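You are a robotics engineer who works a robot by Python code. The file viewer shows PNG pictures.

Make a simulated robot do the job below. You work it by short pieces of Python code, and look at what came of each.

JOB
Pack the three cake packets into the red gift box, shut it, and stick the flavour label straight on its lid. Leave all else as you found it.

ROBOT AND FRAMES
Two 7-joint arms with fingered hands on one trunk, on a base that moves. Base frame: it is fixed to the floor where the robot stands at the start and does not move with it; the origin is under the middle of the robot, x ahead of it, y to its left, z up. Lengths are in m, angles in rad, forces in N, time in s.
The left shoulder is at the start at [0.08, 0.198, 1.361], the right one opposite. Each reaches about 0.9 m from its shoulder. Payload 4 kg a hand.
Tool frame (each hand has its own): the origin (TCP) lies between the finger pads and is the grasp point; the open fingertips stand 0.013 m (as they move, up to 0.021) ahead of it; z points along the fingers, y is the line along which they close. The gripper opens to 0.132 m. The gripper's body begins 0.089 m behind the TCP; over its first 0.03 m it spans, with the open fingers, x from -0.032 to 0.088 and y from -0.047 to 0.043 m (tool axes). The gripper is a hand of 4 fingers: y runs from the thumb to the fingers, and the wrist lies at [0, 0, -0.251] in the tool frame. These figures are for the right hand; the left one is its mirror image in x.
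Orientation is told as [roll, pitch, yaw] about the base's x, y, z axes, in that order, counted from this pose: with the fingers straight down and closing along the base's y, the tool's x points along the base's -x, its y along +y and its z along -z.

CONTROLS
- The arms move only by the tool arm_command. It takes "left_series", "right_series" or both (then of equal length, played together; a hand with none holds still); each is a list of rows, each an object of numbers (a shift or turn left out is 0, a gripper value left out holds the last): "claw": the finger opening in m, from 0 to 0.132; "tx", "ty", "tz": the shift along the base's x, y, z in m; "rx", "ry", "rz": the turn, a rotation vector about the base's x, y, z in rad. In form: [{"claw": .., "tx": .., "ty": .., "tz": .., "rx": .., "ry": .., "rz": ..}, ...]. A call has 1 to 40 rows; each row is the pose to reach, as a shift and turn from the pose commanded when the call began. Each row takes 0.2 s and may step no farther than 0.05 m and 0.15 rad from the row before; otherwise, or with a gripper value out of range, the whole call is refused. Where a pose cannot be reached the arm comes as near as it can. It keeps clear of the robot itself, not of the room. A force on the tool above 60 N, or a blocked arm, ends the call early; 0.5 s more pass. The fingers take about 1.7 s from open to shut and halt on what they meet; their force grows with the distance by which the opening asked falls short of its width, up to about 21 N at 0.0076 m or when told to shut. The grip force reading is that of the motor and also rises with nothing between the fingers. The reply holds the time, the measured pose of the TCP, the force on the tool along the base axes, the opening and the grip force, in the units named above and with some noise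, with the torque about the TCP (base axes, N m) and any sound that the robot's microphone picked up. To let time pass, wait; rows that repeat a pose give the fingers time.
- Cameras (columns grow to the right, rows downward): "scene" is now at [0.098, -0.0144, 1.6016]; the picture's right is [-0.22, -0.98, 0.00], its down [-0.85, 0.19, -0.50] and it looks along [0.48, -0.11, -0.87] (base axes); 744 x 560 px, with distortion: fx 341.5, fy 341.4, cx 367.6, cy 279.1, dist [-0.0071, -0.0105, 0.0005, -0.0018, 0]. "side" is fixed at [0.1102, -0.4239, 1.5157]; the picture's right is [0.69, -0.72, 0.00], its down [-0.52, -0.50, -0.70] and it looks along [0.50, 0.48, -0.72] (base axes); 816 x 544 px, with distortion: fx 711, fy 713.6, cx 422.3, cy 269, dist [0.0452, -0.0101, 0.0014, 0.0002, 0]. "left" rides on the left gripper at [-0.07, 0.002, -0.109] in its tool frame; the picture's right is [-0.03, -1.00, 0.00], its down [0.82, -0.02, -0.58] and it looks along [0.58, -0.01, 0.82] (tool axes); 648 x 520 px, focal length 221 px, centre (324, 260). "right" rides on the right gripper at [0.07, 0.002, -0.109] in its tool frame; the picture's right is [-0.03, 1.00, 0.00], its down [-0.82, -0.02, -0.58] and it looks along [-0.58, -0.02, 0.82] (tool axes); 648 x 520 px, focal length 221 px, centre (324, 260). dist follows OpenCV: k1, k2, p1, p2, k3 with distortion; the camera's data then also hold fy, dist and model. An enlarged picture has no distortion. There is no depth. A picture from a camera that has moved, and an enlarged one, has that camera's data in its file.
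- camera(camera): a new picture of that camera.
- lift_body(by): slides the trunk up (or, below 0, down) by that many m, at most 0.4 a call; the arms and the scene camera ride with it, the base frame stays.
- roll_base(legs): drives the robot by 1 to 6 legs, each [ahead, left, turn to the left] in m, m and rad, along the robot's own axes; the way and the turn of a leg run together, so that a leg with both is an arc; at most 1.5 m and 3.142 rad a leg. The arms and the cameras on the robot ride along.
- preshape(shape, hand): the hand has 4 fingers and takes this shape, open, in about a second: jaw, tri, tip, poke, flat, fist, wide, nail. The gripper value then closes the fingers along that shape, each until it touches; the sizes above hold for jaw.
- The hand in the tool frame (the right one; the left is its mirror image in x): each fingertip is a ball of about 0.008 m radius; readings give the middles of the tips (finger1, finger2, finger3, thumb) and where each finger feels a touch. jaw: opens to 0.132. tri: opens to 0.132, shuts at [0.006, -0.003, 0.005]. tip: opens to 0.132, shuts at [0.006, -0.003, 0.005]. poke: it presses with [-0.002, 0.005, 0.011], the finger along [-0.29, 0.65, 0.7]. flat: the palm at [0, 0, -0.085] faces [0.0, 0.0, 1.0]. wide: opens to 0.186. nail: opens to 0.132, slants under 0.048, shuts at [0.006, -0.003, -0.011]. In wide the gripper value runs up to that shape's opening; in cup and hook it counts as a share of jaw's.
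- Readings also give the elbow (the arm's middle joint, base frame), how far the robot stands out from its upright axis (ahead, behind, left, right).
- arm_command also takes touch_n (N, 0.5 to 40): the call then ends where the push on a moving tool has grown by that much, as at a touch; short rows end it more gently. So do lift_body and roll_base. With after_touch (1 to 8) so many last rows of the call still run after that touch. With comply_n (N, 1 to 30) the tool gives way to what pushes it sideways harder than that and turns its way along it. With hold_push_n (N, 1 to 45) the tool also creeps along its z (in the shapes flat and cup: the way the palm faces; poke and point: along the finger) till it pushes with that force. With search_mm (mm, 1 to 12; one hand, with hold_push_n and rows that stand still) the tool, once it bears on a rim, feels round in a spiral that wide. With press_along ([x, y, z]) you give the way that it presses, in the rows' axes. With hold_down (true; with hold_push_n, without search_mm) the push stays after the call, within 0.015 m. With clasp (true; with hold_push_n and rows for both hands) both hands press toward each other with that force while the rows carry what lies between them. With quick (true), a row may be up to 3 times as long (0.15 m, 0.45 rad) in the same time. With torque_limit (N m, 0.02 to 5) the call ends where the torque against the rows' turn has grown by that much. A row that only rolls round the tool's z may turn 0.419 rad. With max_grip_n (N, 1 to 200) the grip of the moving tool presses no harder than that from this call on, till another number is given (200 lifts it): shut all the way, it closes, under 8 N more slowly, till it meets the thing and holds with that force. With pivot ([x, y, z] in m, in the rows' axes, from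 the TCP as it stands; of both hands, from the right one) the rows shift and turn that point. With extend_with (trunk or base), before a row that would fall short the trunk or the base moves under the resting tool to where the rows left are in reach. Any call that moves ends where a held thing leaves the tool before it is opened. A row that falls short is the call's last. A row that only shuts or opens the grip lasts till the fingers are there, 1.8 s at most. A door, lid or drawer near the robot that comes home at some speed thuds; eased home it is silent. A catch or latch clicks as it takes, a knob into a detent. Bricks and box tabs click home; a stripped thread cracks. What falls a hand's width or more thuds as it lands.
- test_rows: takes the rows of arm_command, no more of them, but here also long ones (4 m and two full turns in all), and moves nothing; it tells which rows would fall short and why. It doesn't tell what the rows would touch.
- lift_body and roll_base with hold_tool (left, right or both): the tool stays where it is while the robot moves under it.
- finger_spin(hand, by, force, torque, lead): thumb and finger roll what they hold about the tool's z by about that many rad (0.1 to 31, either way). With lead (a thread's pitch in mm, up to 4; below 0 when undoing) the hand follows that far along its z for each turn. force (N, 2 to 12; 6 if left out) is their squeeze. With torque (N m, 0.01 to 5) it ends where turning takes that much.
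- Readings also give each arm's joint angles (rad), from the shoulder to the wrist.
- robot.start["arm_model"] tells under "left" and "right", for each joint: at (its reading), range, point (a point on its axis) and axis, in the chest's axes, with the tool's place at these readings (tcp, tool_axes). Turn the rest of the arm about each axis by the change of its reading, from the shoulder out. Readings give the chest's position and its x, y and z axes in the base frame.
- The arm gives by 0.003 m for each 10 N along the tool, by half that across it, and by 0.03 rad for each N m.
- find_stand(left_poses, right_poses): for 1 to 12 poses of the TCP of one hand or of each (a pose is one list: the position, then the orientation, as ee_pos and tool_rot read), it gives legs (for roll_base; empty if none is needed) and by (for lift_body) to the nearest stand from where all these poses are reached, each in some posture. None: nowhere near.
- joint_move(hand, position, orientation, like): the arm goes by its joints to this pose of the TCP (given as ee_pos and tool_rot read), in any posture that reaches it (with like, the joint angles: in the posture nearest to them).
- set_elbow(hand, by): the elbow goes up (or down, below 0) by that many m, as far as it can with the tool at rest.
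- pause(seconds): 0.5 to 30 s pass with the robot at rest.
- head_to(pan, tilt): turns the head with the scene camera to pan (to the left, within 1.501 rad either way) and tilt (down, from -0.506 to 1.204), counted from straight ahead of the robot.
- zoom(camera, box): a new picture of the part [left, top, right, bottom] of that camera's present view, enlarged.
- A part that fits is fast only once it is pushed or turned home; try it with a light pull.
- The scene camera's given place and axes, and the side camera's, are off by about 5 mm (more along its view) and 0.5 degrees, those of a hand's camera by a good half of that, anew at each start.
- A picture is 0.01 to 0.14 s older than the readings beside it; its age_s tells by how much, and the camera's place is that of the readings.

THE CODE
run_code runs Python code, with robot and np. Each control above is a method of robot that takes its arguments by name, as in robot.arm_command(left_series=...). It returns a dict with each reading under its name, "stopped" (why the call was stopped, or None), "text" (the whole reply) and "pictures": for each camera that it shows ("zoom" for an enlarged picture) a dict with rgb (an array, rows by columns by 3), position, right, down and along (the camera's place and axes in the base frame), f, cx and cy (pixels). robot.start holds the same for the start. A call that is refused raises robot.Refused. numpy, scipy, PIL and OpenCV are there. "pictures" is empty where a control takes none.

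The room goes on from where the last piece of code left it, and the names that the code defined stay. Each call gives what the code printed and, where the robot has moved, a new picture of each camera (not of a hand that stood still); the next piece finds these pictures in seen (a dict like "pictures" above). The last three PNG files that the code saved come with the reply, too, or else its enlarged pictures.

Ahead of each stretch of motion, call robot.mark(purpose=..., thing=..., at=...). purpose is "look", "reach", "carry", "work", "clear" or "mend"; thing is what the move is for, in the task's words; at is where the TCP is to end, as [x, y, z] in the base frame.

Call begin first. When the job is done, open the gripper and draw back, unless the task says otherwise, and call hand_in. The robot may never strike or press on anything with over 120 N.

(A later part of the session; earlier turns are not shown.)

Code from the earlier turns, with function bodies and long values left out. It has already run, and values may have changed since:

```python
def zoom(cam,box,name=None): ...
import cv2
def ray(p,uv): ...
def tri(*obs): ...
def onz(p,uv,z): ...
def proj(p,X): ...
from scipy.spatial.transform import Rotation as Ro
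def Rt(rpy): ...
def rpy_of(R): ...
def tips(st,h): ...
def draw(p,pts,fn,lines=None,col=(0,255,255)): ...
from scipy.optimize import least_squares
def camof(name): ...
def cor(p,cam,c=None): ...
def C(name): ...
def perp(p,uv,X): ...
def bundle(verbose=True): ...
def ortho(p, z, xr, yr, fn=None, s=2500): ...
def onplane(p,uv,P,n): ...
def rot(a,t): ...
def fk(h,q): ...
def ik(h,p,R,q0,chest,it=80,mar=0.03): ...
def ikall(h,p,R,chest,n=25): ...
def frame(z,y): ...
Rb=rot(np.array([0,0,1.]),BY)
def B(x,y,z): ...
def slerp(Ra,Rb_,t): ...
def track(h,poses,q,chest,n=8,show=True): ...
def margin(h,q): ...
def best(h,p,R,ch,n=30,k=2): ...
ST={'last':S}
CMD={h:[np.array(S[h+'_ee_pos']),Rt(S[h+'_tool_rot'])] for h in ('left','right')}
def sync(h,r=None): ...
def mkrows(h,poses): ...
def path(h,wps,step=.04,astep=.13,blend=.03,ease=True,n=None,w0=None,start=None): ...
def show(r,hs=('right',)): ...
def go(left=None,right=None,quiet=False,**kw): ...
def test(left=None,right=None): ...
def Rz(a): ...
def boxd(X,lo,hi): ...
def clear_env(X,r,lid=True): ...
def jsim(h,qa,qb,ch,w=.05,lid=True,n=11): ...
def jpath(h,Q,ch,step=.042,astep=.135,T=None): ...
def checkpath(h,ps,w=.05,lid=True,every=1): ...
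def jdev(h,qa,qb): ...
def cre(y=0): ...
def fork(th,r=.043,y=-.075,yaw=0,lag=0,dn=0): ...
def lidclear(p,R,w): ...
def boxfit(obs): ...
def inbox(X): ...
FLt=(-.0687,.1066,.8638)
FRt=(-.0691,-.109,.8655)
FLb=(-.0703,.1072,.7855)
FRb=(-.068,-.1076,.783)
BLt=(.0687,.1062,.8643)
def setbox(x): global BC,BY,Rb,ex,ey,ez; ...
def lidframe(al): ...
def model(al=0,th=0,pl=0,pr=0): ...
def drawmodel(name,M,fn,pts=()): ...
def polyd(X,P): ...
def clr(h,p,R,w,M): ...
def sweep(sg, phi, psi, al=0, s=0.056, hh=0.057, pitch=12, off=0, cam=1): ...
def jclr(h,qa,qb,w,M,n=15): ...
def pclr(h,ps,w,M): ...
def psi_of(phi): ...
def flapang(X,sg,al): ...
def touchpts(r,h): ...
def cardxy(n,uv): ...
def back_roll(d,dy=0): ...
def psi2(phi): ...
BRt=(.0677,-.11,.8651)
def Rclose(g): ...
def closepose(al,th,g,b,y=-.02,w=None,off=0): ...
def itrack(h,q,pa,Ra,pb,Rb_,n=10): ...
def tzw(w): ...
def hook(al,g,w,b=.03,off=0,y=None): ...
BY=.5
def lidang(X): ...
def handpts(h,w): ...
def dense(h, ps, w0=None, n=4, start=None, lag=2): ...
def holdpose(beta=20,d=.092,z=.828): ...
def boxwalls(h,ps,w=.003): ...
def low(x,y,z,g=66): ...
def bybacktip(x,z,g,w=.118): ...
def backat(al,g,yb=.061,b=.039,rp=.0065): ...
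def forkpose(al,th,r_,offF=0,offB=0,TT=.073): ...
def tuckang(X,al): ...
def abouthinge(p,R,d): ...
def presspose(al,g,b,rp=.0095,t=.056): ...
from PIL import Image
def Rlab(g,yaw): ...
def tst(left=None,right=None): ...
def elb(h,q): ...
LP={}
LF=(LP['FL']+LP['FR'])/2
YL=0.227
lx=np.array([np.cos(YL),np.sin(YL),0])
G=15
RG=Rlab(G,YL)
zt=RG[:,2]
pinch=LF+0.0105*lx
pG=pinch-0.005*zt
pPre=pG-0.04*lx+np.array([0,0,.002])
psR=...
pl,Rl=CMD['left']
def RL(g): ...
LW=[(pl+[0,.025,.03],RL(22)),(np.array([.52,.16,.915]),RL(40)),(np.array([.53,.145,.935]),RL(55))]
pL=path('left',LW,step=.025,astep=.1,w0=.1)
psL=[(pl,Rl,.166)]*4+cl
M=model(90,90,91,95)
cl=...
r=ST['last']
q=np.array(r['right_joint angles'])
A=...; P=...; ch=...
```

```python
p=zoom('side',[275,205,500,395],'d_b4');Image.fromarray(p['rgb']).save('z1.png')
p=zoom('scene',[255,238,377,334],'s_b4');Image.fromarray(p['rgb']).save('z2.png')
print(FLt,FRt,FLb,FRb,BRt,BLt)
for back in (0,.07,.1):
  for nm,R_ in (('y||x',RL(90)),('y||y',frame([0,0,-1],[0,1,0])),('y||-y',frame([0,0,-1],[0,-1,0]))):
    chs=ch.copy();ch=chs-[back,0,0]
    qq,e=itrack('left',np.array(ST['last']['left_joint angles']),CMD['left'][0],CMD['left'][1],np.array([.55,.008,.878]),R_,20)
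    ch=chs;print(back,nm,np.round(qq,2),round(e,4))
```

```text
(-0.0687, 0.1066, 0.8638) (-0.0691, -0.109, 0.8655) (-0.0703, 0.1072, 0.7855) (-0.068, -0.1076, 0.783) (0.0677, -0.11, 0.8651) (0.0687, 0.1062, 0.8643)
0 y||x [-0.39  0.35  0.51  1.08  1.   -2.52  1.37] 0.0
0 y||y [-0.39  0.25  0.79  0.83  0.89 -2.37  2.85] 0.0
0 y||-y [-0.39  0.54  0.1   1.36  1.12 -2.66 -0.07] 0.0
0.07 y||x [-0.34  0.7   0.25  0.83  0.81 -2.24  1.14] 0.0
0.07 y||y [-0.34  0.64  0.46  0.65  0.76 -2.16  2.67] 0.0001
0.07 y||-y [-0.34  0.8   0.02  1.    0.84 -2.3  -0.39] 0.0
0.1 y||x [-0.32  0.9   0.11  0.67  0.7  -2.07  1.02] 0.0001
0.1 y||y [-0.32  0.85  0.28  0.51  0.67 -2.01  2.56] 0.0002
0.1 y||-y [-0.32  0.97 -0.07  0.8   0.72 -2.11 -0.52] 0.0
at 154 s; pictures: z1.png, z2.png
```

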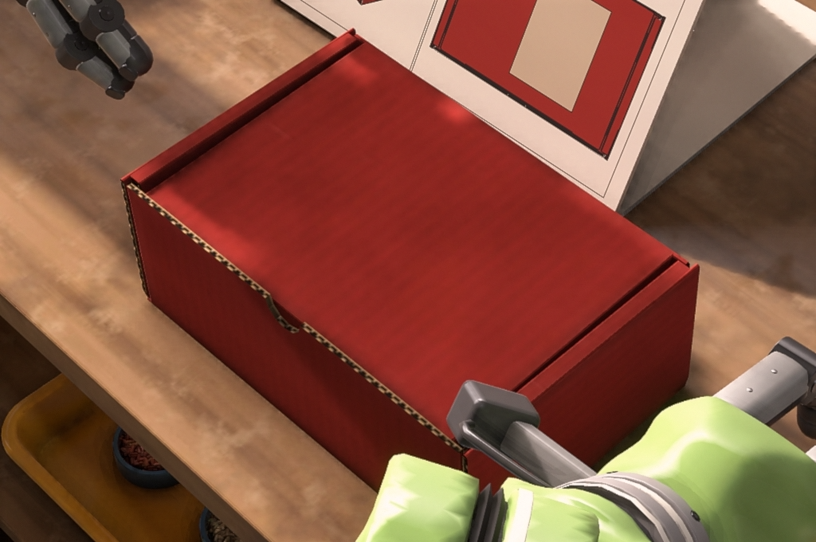

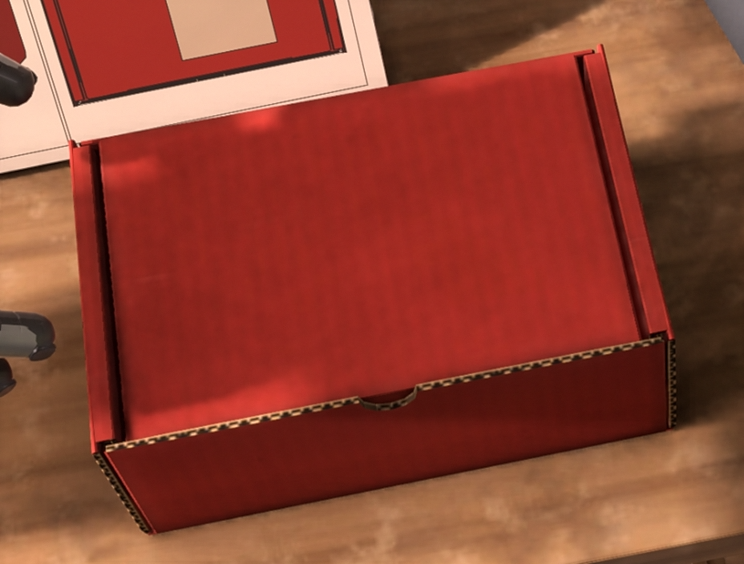

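```python
x=boxfit([('d_b4',(121,180),FLt),('d_b4',(149,300),FLb),('d_b4',(353,29),BLt),('d_b4',(699,265),BRt),
 ('s_b4',(93,455),FLt),('s_b4',(675,337),FRt),('s_b4',(148,534),FLb),('s_b4',(677,428),FRb),('s_b4',(602,44),BRt),('s_b4',(70,141),BLt)])
setbox(x)
for a,b in (((121,180),(93,455)),((353,29),(70,141)),((699,265),(602,44))): print(tri((C('d_b4'),a),(C('s_b4'),b)))
ortho(C('s_b4'),0.863,(0.42,0.60),(-0.10,0.16),'z1.png',s=3500)
ortho(C('d_b4'),0.863,(0.42,0.60),(-0.10,0.16),'z2.png',s=3500)
p=zoom('side',[385,160,500,270],'d_c4');Image.fromarray(p['rgb']).save('z3.png')
```

```text
box [ 0.511   0.0279 -0.0034] rms 0.0010983969569386394
(array([0.4419, 0.1372, 0.8635]), [0.0001, 0.0001])
(array([0.5822, 0.1356, 0.8636]), [0.0001, 0.0001])
(array([ 0.5807, -0.0824,  0.8636]), [0.0, 0.0])
at 154 s; pictures: z1.png, z2.png, z3.png
```

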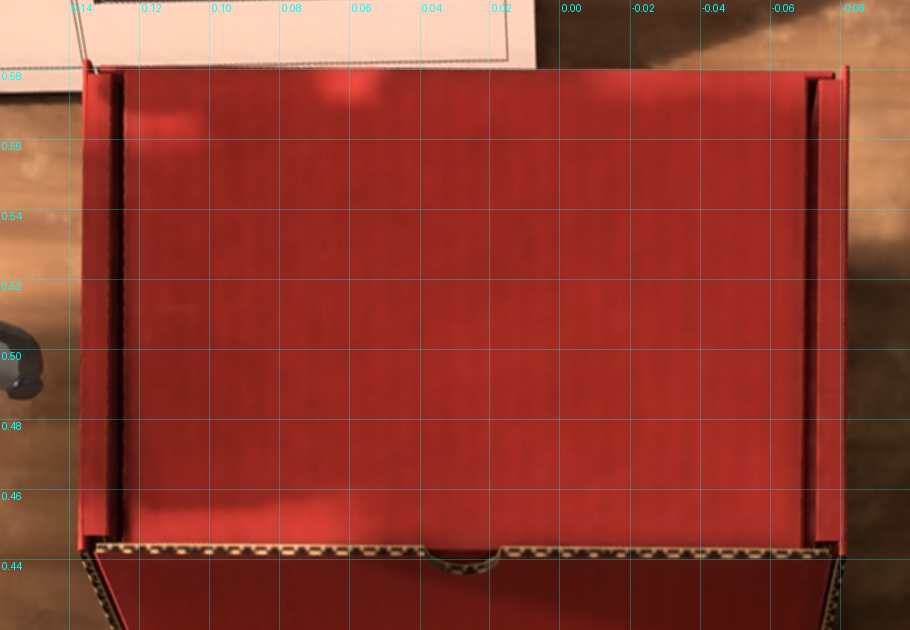

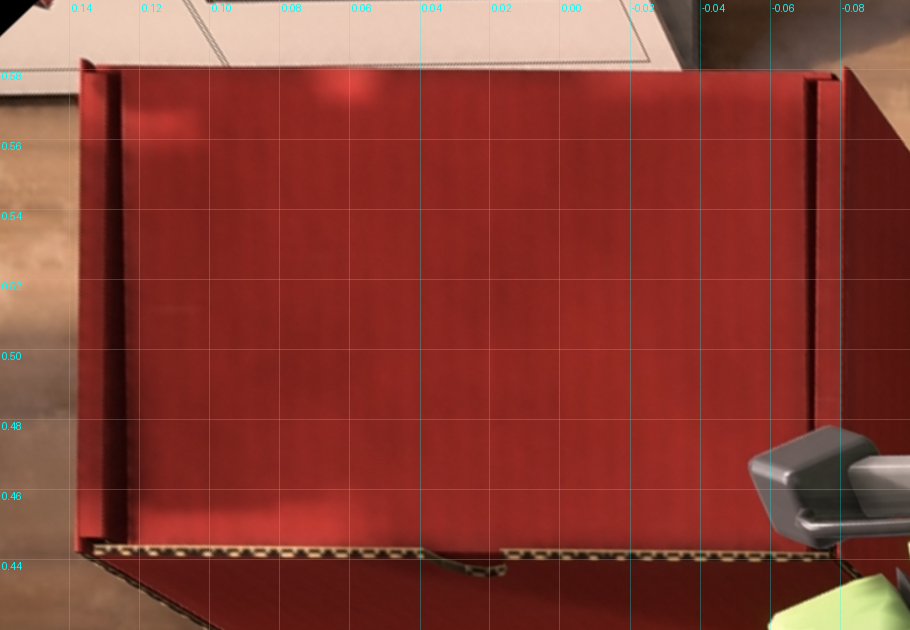

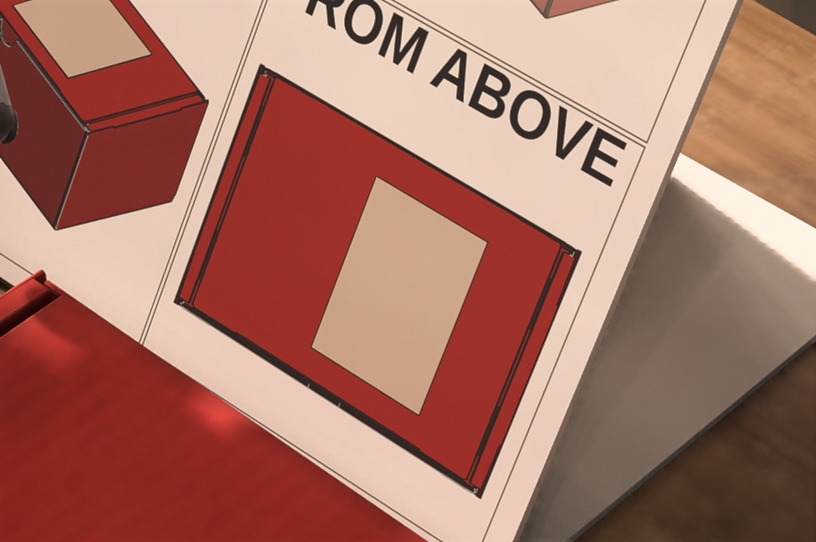

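```python
setbox([0.5115,0.0275,-0.008])
H=cv2.getPerspectiveTransform(np.float32([(261,66),(580,252),(480,497),(176,301)]),np.float32([(.07,.1095),(.07,-.1095),(-.07,-.1095),(-.07,.1095)]))
q4=cv2.perspectiveTransform(np.float32([[(376,177),(488,242),(420,416),(312,347)]]),H)[0];print(q4,q4.mean(0))
robot.mark(purpose='reach',thing='flavour label',at=list(CMD['right'][0]))
r=robot.roll_base(legs=[[-0.07,0,0]],hold_tool='both');ST['last']=r
sync('left');sync('right');print(r['text'])
```

```text
[[ 0.0494  0.0177]
 [ 0.0501 -0.0586]
 [-0.0501 -0.0592]
 [-0.0499  0.0173]] [-0.0001 -0.0207]
t: 156.3
left_ee_pos: [0.5209, 0.1621, 0.9074]
left_tool_rot: [0.009, -0.903, -1.576]
left_ft_force: [0.2, -0.6, 0.2]
left_wrist_torque: [0.01, -0.02, -0.04]
left_width: 0.0868
left_grasp_force: 0.1
left_shape: wide
left_fingertips: [[-0.0185, 0.0506, 0.0051], [0.0176, 0.0514, 0.0052], [0.0179, -0.0521, 0.0051], [-0.0171, -0.0521, 0.0041]]
left_joint angles: [0.302, 0.463, 0.408, 0.827, 1.822, -2.409, 0.82]
left_elbow: [0.2233, 0.2653, 1.0627]
right_ee_pos: [0.5, -0.2061, 0.8974]
right_tool_rot: [0.898, 0.002, -1.523]
right_ft_force: [0.1, 0.0, 0.4]
right_wrist_torque: [0.03, 0.02, 0.01]
right_width: 0.0344
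right_grasp_force: 0.0
right_shape: jaw
right_fingertips: [[0.0178, 0.0259, 0.0049], [-0.0179, 0.0245, 0.0046], [-0.0181, -0.0251, 0.0061], [0.0189, -0.0248, 0.0052]]
right_joint angles: [0.068, -0.525, 0.759, 1.656, 0.424, -1.168, 0.194]
right_elbow: [0.0016, -0.1988, 0.9943]
trunk travel left (down, up): [-0.703, 0.137]
robot x, y, heading: [-0.0688, 0.0006, 0.002]
stands out: [0.666, 0.275, 0.411, 0.275]
chest position: [-0.0662, 0.0001, 1.2924]
chest axes: [[1.0, 0.004, -0.0031], [-0.004, 1.0, -0.0003], [0.0031, 0.0004, 1.0]]
head pan, tilt: [-0.216, 1.051]
stops so far: 1
at 156 s; pictures: scene, left, side
```

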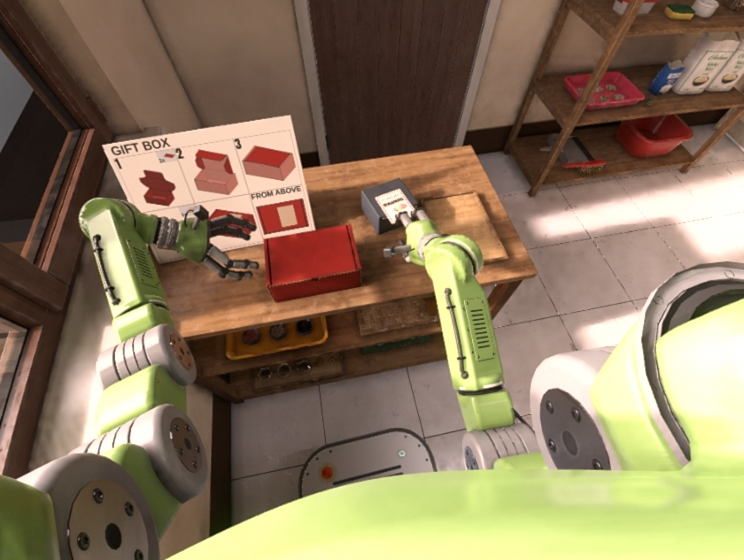

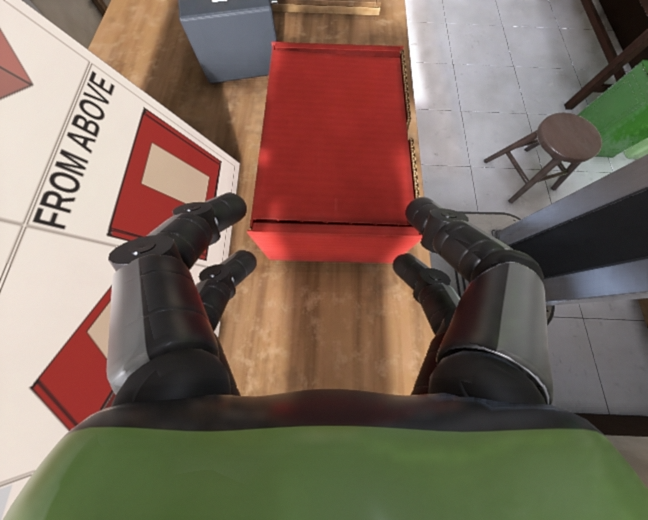

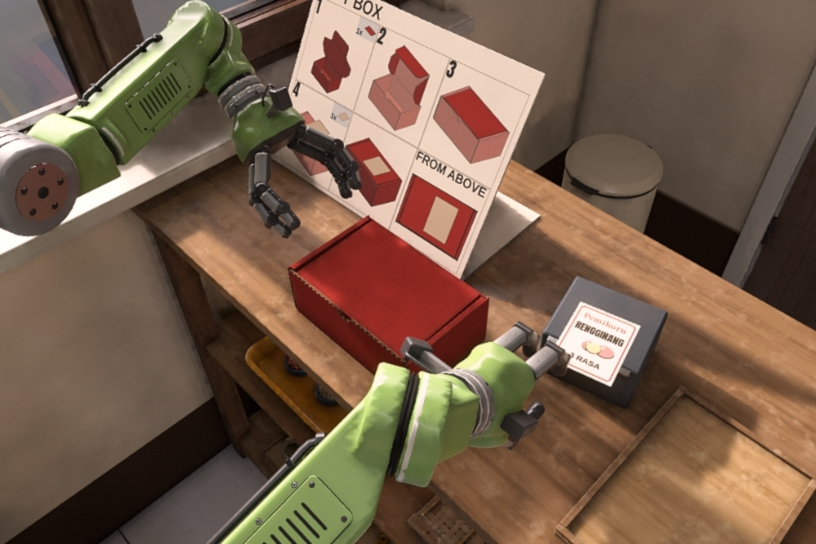

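```python
ch=np.array(ST['last']['chest position'])
pPre=pG-0.032*lx+np.array([0,0,.001])
psR=path('right',[(np.array([0.523,-0.228,0.872]),Rlab(25,.15),.032),(pPre,RG,.03)],step=.025,astep=.08)
print(len(psR),tst(right=psR))
robot.mark(purpose='reach',thing='flavour label',at=list(pG))
r=go(right=psR)
print(np.round(tips(r,'right'),4))
p=zoom('right',[230,130,420,330],'r_l3');
draw(C('r_l3'),[LP['FL'],LP['FR'],LP['BL'],LP['BR'],LP['plL']]+list(tips(r,'right')),'z1.png')
```

```text
7 every row is in reach
t 158.8 stopped None
right p [0.5436, -0.2296, 0.8566] rot [1.311, 0.0, -1.343] F [-0.2, -0.2, 0.2] T [0.0, -0.01, -0.04] w 0.0303 g 0.0 
   q [0.293, -0.257, 0.319, 1.487, 1.276, -0.653, -1.016] cmd [ 0.5451 -0.2287  0.8579]
  | right joints allow a turn about the tool's z of: [4.887, -1.92]
  | chest position: [-0.0669, 0.0006, 1.2931]
  | stops so far: 1
[[ 0.5493 -0.2093  0.8777]
 [ 0.5579 -0.2444  0.8763]
 [ 0.548  -0.2475  0.8325]
 [ 0.5383 -0.2116  0.8331]]
at 159 s; pictures: scene, right, side, z1.png
```

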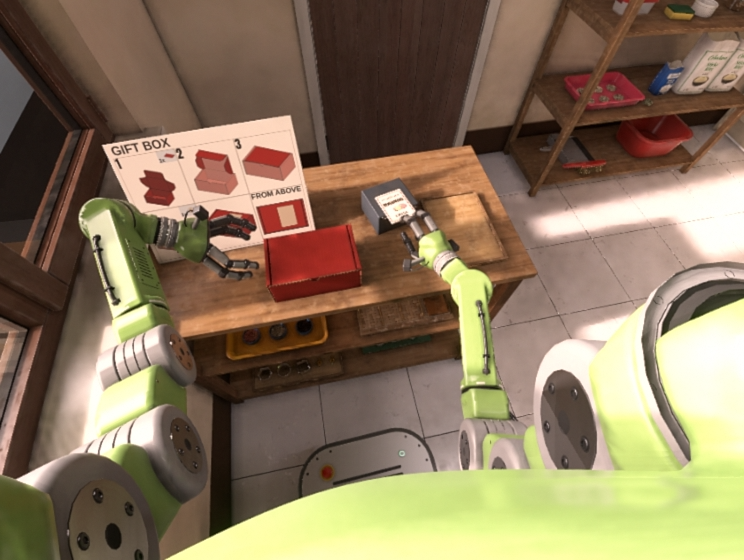

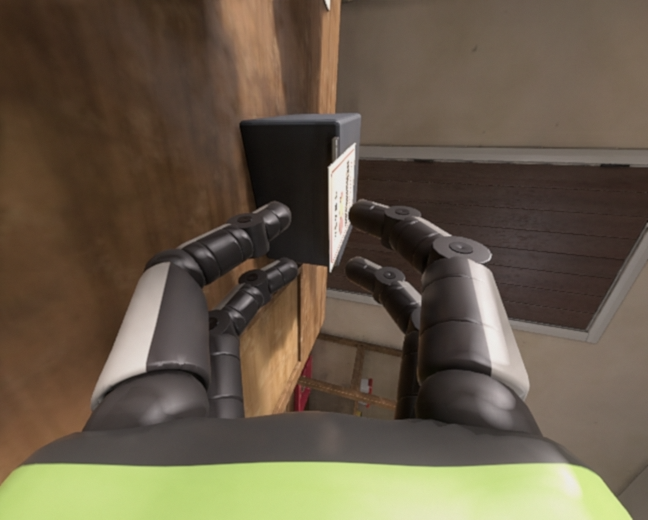

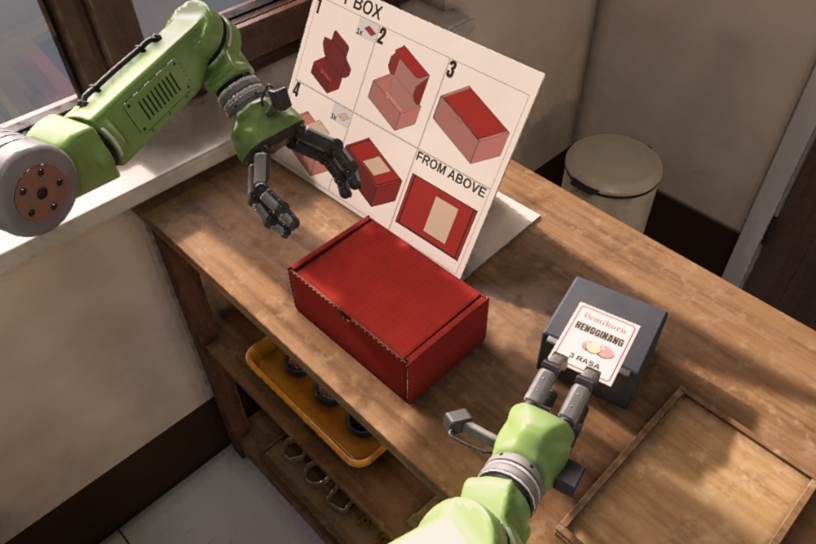

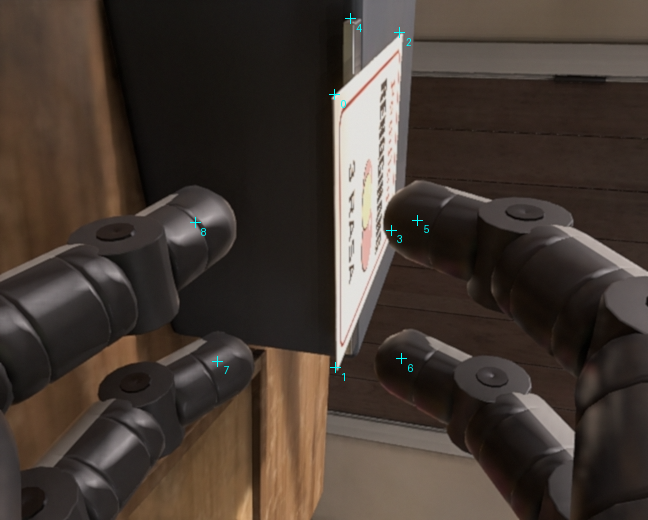

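```python
off=np.array([.0012,.0008,.001])
ps=path('right',[(pG+off,RG,.016)],step=.012)
ps+=[(pG+off,RG,0.0)]
print(len(ps))
r=go(right=ps,max_grip_n=10)
print(np.round(tips(r,'right'),4))
p=zoom('right',[230,110,420,330],'r_l4');
draw(C('r_l4'),[LP['FL'],LP['FR'],LP['BL'],LP['BR'],LP['plL']],'z1.png')
p=zoom('side',[530,290,670,410],'d_l4');Image.fromarray(p['rgb']).save('z2.png')
```

```text
5
t 161.2 stopped None
right p [0.5764, -0.2193, 0.8588] rot [1.311, -0.002, -1.343] F [0.0, 0.1, 0.5] T [-0.01, -0.07, 0.0] w 0.0001 g 9.8 
   q [0.236, -0.168, 0.318, 1.398, 1.22, -0.593, -0.984] cmd [ 0.5775 -0.2207  0.8579]
  | right_touch: [[0.0178, 0.0025, 0.0067], [-0.0183, 0.0003, 0.0066], [-0.0193, 0.0005, 0.0045], [0.0197, 0.0008, 0.0034]]
  | right joints allow a turn about the tool's z of: [4.887, -2.094]
  | chest position: [-0.0668, 0.0006, 1.2931]
  | stops so far: 1
[[ 0.579  -0.1995  0.8646]
 [ 0.5867 -0.2349  0.8642]
 [ 0.5832 -0.2362  0.8527]
 [ 0.5751 -0.2004  0.8523]]
at 161 s; pictures: scene, right, side, z1.png, z2.png
```

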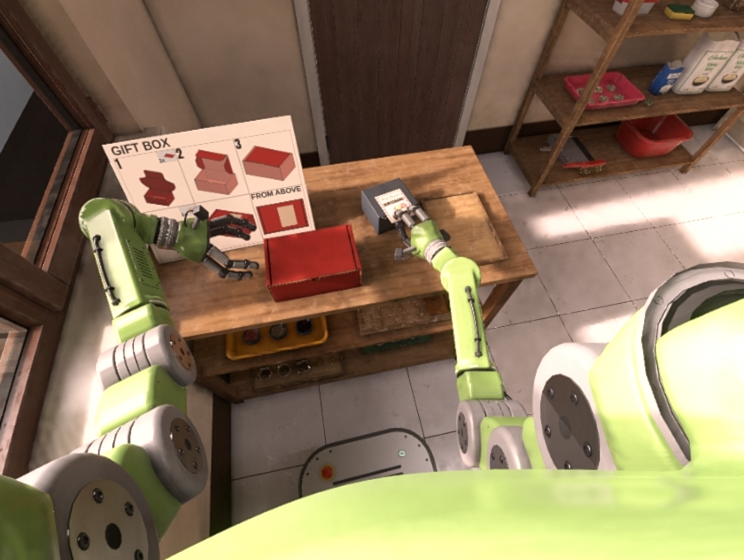

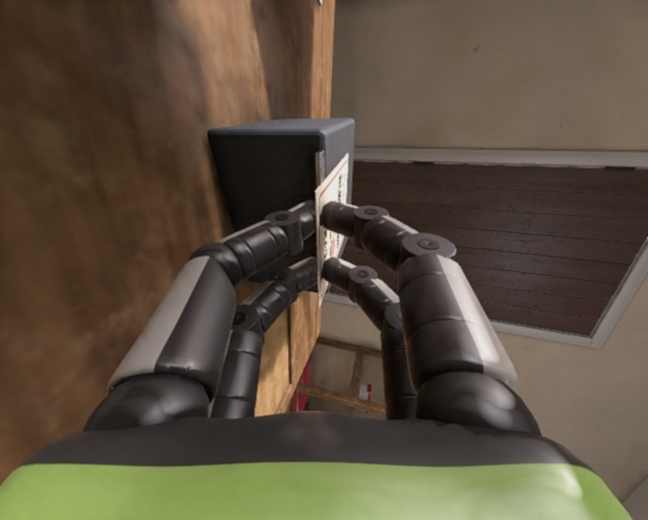

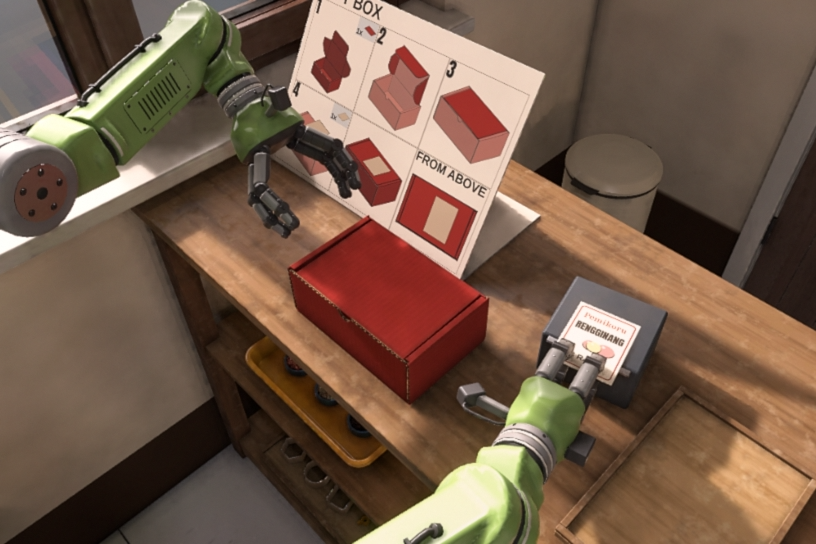

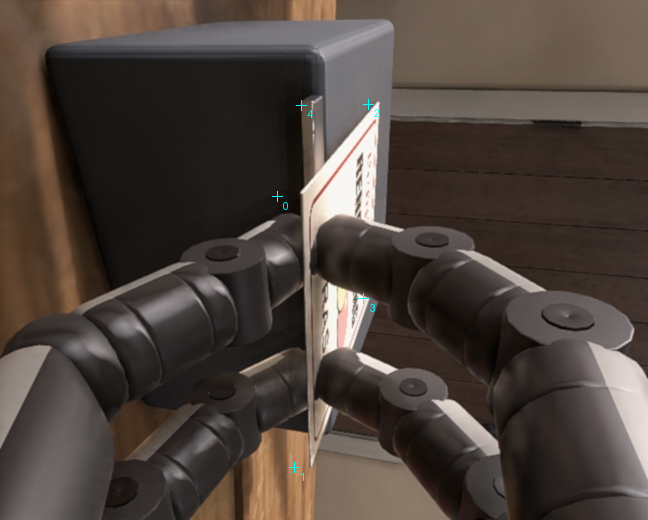

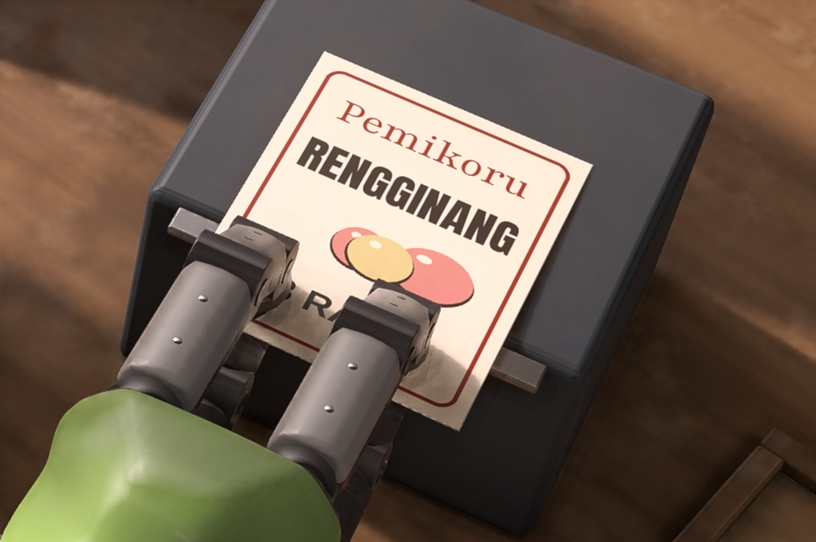

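```python
p1=CMD['right'][0]+np.array([0,0,.035])+0.002*lx
robot.mark(purpose='carry',thing='flavour label',at=list(B(-.044,-.0207,.89)))
ps=path('right',[(p1,Rlab(19,YL))],step=.008)
r=go(right=ps,touch_n=6)
p=zoom('right',[230,110,420,330],'r_l5');Image.fromarray(p['rgb']).save('z1.png')
p=zoom('side',[530,270,680,400],'d_l5');Image.fromarray(p['rgb']).save('z2.png')
p=zoom('scene',[350,170,450,245],'s_l5');Image.fromarray(p['rgb']).save('z3.png')
```

```text
t 163.2 stopped None
right p [0.5789, -0.219, 0.8944] rot [1.243, -0.001, -1.345] F [-0.4, -0.5, -0.4] T [-0.02, 0.03, -0.01] w 0.0001 g 9.8 
   q [0.229, -0.236, 0.478, 1.447, 0.967, -0.73, -0.641] cmd [ 0.5795 -0.2203  0.8929]
  | right_touch: [[0.0193, 0.0021, 0.0051], [-0.0177, 0.001, 0.0053], [-0.0188, -0.0001, 0.0046], [0.0191, 0.0003, 0.0043]]
  | right joints allow a turn about the tool's z of: [4.363, -2.443]
  | chest position: [-0.0668, 0.0006, 1.2931]
  | stops so far: 1
at 163 s; pictures: scene, right, side, z1.png, z2.png, z3.png
```

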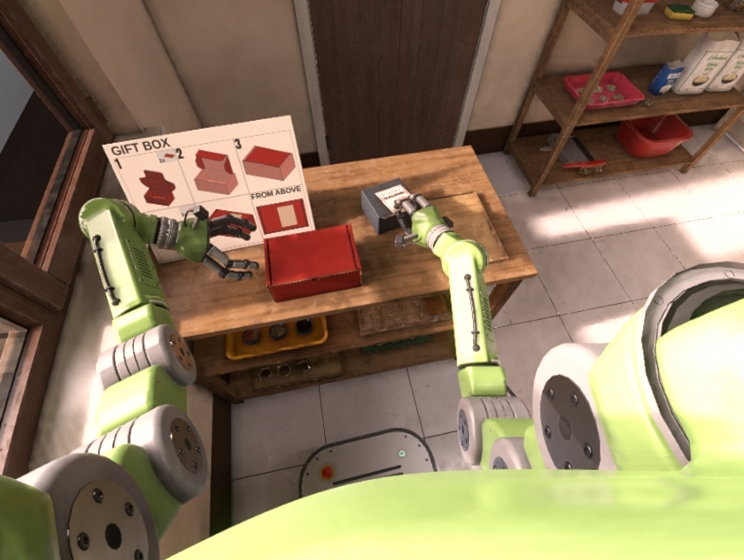

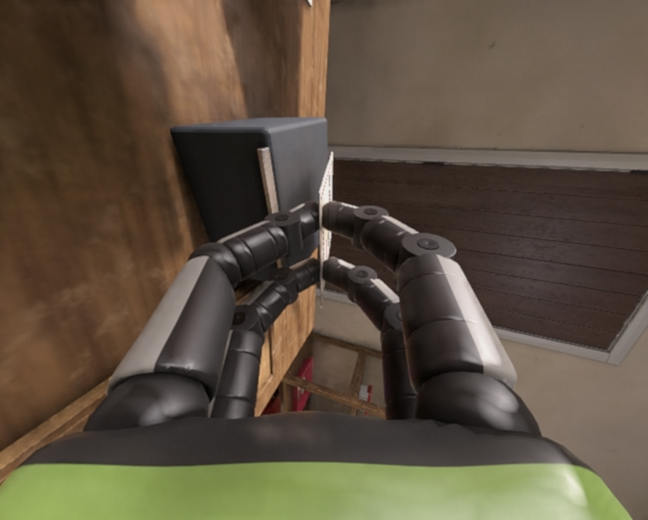

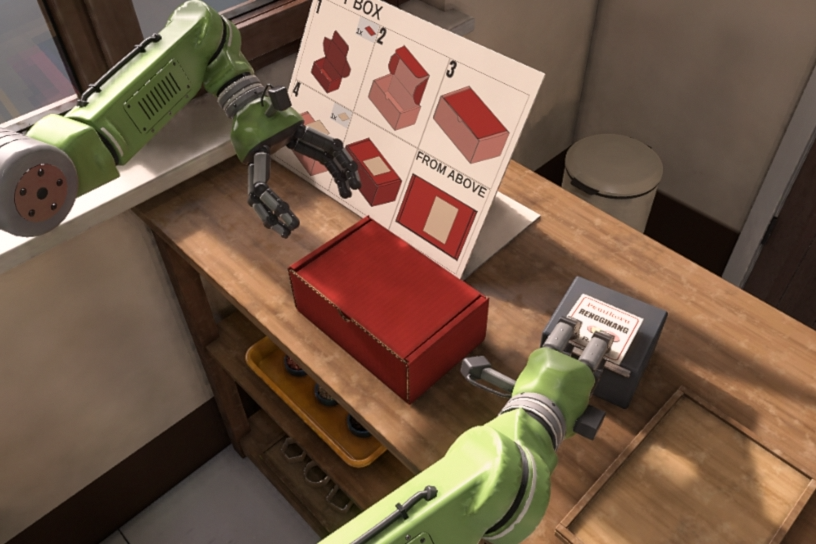

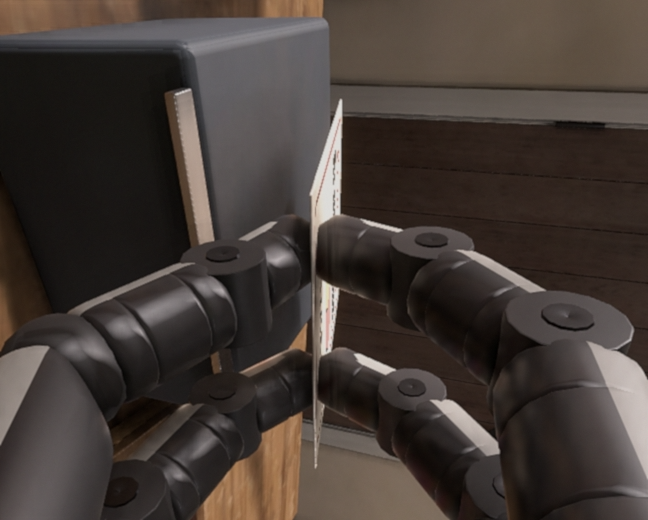

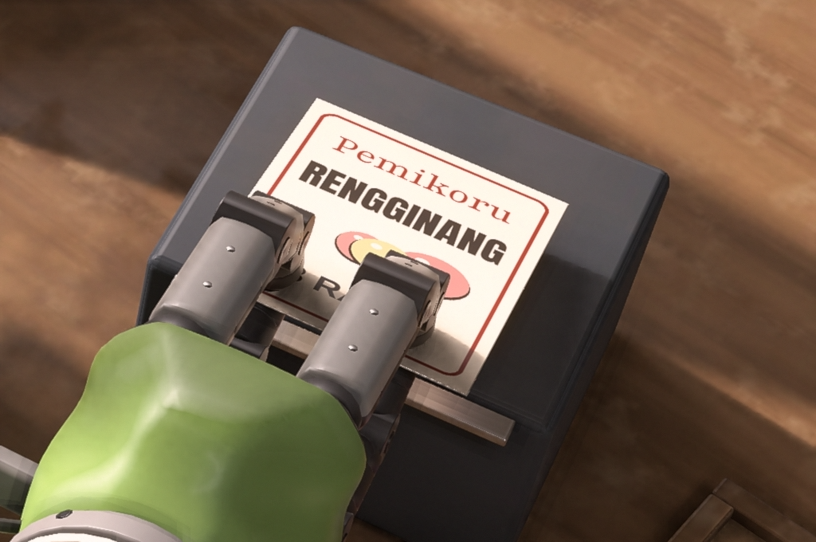

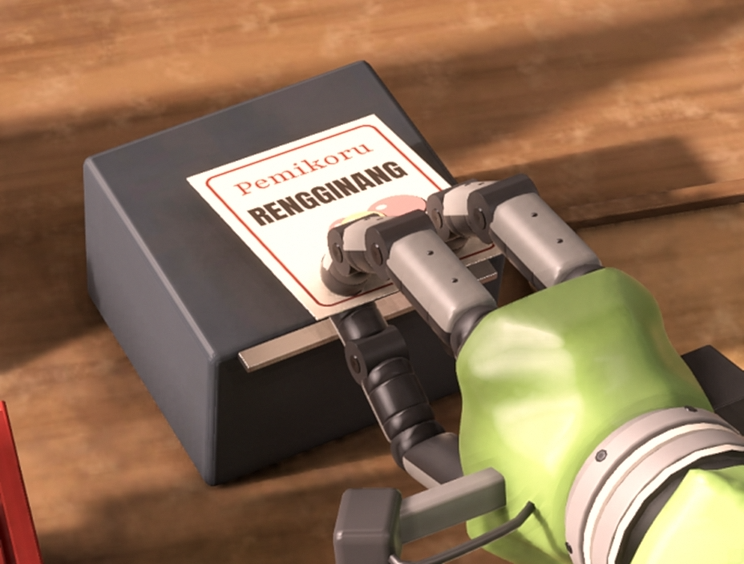

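```python
LC=dict(FL=(-.05,.038,0),FR=(-.05,-.038,0),BL=(.05,.038,0),BR=(.05,-.038,0))
def labfit(obs,x0):
    def res(x):
        Rr=Ro.from_rotvec(x[3:]).as_matrix()
        return np.concatenate([perp(C(n),uv,x[:3]+Rr@np.array(LC[k])) for n,uv,k in obs])
    s=least_squares(res,x0);Rr=Ro.from_rotvec(s.x[3:]).as_matrix()
    print('label c',np.round(s.x[:3],4),'yaw,pitch,roll',np.round(Ro.from_matrix(Rr).as_euler('ZYX'),3),'rms',round(np.sqrt(np.mean(s.fun**2)),5))
    return s.x[:3],Rr
c,Rl_=labfit([('r_l5',(311,196),'FL'),('r_l5',(316,468),'FR'),('r_l5',(342,99),'BL'),
 ('d_l5',(317,98),'BL'),('d_l5',(569,204),'BR'),('d_l5',(467,394),'FR'),
 ('s_l5',(187,178),'BL'),('s_l5',(374,114),'BR'),('s_l5',(317,320),'FL')],[.62,-.21,.88,0,.2,.23])
r=ST['last'];pt=np.array(r['right_ee_pos']);Rt_=Rt(r['right_tool_rot'])
cT=Rt_.T@(c-pt);RT=Rt_.T@Rl_;print(np.round(cT,4));print(np.round(RT,3))
for k in LC: print(k,np.round(c+Rl_@np.array(LC[k]),4),np.round(cT+RT@np.array(LC[k]),4))
```

```text
label c [ 0.6191 -0.2123  0.8842] yaw,pitch,roll [0.233 0.249 0.028] rms 0.00037
[-0.0024  0.0035  0.0418]
[[ 0.007  1.    -0.027]
 [ 0.079  0.026  0.997]
 [ 0.997 -0.009 -0.079]]
FL [ 0.5634 -0.1864  0.8975] [ 0.0352  0.0005 -0.0084]
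FR [ 0.5804 -0.2605  0.8955] [-0.0408 -0.0015 -0.0077]
BL [ 0.6577 -0.1641  0.8729] [0.0359 0.0084 0.0913]
BR [ 0.6748 -0.2381  0.8709] [-0.0401  0.0064  0.092 ]
at 163 s; pictures: none, as the robot has not moved
```

```python
farT=cT+RT@np.array([.05,0,0])
def toolfor(farpos,slope,RT_=None,farT_=None):
    RT_=RT if RT_ is None else RT_;farT_=farT if farT_ is None else farT_
    Rl_=Rb@rot([0,1,0],np.radians(slope));R_=Rl_@RT_.T
    return farpos-R_@farT_,R_
FARP=B(.05,-.0207,.8625)
pH,RH=toolfor(FARP+[0,0,.010],22)
print(FARP,pH,np.round(rpy_of(RH),3))
pr,Rr_=CMD['right']
psR=path('right',[(pr+np.array([-.02,.03,.028]),Rlab(26,.2)),(pH+np.array([.015,-.06,.018]),Rlab(28,.04)),(pH,RH)],step=.03,astep=.08,blend=.04)
def RLd(g,yaw=0):
    g=np.radians(g);return Rz(yaw)@frame([0,-np.cos(g),-np.sin(g)],[1,0,0])
pLh=B(.05,-.0207,.918)
psL=path('left',[(np.array([.545,.08,.94]),RLd(70),.03),(pLh,RLd(90,BY),0.0)],n=len(psR),blend=.05)
M=model(90,90,91,95)
for (p_,R_,c_),(p2,R2,c2) in zip(psR,psL):
    Lp=np.array([p_+R_@(cT+RT@np.array([a,b,0])) for a in np.linspace(-.05,.05,11) for b in np.linspace(-.038,.038,9)])
    A_,ra=handpts('left',c2);A_=p2+A_@R2.T;B_,rb=handpts('right',0);B_=p_+B_@R_.T
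    dl=(np.linalg.norm(A_[:,None]-Lp[None],axis=2)-ra[:,None]).min();dh=(np.linalg.norm(A_[:,None]-B_[None],axis=2)-ra[:,None]-rb[None]).min()
    print(np.round(p_,3),'label zmin',round(Lp[:,2].min(),3),'Rbox',clr('right',p_,R_,0,M)['box'],'| L',np.round(p2,3),round(c2,3),min(clr('left',p2,R2,c2,M).values()),'L-label',round(dl,3),'L-R',round(dh,3))
print(tst(left=psL,right=psR))
print(tst(left=psL+[(pLh-[0,0,.04],RLd(90,BY))]*2,right=psR+[(pH-[0,0,.012],RH),(pH-[.05,0,.01],RH)]))
```

```text
[0.5613 0.0064 0.8625] [0.476  0.0098 0.9067] [ 1.108 -0.028 -1.575]
[ 0.572 -0.21   0.903] label zmin 0.875 Rbox 0.093 | L [0.523 0.154 0.911] 0.081 0.027 L-label 0.297 L-R 0.272
[ 0.561 -0.191  0.916] label zmin 0.883 Rbox 0.09 | L [0.527 0.14  0.916] 0.072 0.027 L-label 0.263 L-R 0.241
[ 0.549 -0.169  0.921] label zmin 0.886 Rbox 0.073 | L [0.531 0.127 0.922] 0.062 0.032 L-label 0.227 L-R 0.206
[ 0.537 -0.144  0.922] label zmin 0.887 Rbox 0.054 | L [0.535 0.113 0.927] 0.053 0.037 L-label 0.189 L-R 0.172
[ 0.525 -0.12   0.923] label zmin 0.887 Rbox 0.039 | L [0.539 0.099 0.932] 0.043 0.044 L-label 0.153 L-R 0.143
[ 0.513 -0.095  0.923] label zmin 0.887 Rbox 0.034 | L [0.543 0.084 0.935] 0.034 0.048 L-label 0.116 L-R 0.116
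[ 0.501 -0.071  0.924] label zmin 0.887 Rbox 0.035 | L [0.548 0.067 0.934] 0.025 0.049 L-label 0.076 L-R 0.084
[ 0.491 -0.046  0.922] label zmin 0.884 Rbox 0.032 | L [0.552 0.049 0.931] 0.017 0.046 L-label 0.037 L-R 0.049
[ 0.484 -0.021  0.916] label zmin 0.88 Rbox 0.026 | L [0.556 0.03  0.925] 0.01 0.042 L-label 0.019 L-R 0.026
[ 0.479 -0.     0.91 ] label zmin 0.875 Rbox 0.02 | L [0.56  0.014 0.92 ] 0.003 0.039 L-label 0.022 L-R 0.034
[0.476 0.01  0.907] label zmin 0.873 Rbox 0.016 | L [0.561 0.006 0.918] 0.0 0.037 L-label 0.025 L-R 0.036
every row is in reach
every row is in reach
at 163 s; pictures: scene, side
```

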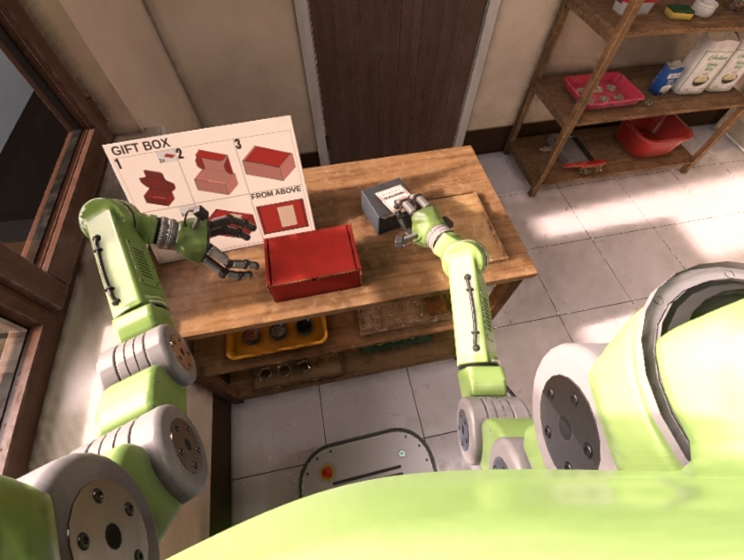

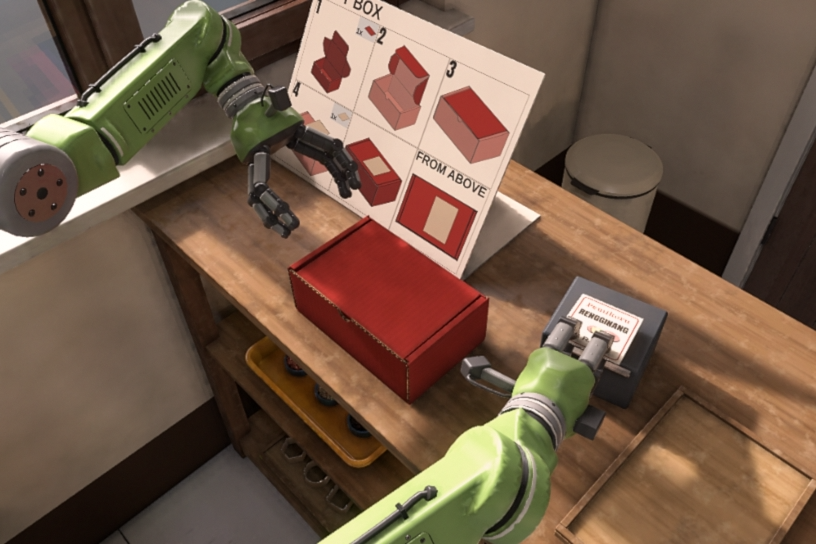

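```python
pH,RH=toolfor(FARP+[0,0,.015],22)
psR=path('right',[(pr+np.array([-.02,.03,.032]),Rlab(26,.2)),(pH+np.array([.015,-.06,.016]),Rlab(28,.04)),(pH,RH)],step=.028,astep=.08,blend=.04)
pLh=B(.05,-.005,.925)
psL=path('left',[(np.array([.545,.09,.942]),RLd(70),.025),(pLh,RLd(90,BY),0.0)],n=len(psR),blend=.05)
print(tst(left=psL,right=psR))
robot.mark(purpose='carry',thing='flavour label',at=list(pH-[0,0,.015]))
r=go(left=psL,right=psR)
p=zoom('right',[230,110,420,330],'r_l6');Image.fromarray(p['rgb']).save('z1.png')
p=zoom('side',[310,220,490,380],'d_l6');Image.fromarray(p['rgb']).save('z2.png')
p=zoom('scene',[260,215,370,305],'s_l6');Image.fromarray(p['rgb']).save('z3.png')
```

```text
every row is in reach
t 165.8 stopped None
left p [0.5586, 0.0202, 0.9255] rot [-0.004, 0.001, -1.581] F [-0.9, 0.4, -0.2] T [0.01, -0.04, -0.01] w 0.0 g 0.0 
   q [-0.316, 0.7, 0.393, 0.784, 0.906, -2.395, 1.208] cmd [0.5615 0.0221 0.925 ]
right p [0.4738, 0.0087, 0.9124] rot [1.112, -0.022, -1.577] F [0.6, 0.3, -0.1] T [-0.02, 0.0, 0.03] w 0.0001 g 9.9 
   q [-0.723, -0.405, 0.663, 1.557, -0.48, -1.182, 1.189] cmd [0.476  0.0098 0.9117]
  | right_touch: [[0.0191, 0.002, 0.0055], [-0.0179, 0.0009, 0.0048], [-0.0189, 0.0006, 0.0049], [0.0183, 0.0011, 0.0044]]
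  | left joints allow a turn about the tool's z of: [4.189, -1.92]
  | right joints allow a turn about the tool's z of: [1.745, -4.189]
  | chest position: [-0.067, -0.0001, 1.2923]
  | stops so far: 1
at 166 s; pictures: scene, right, left, side, z1.png, z2.png, z3.png
```

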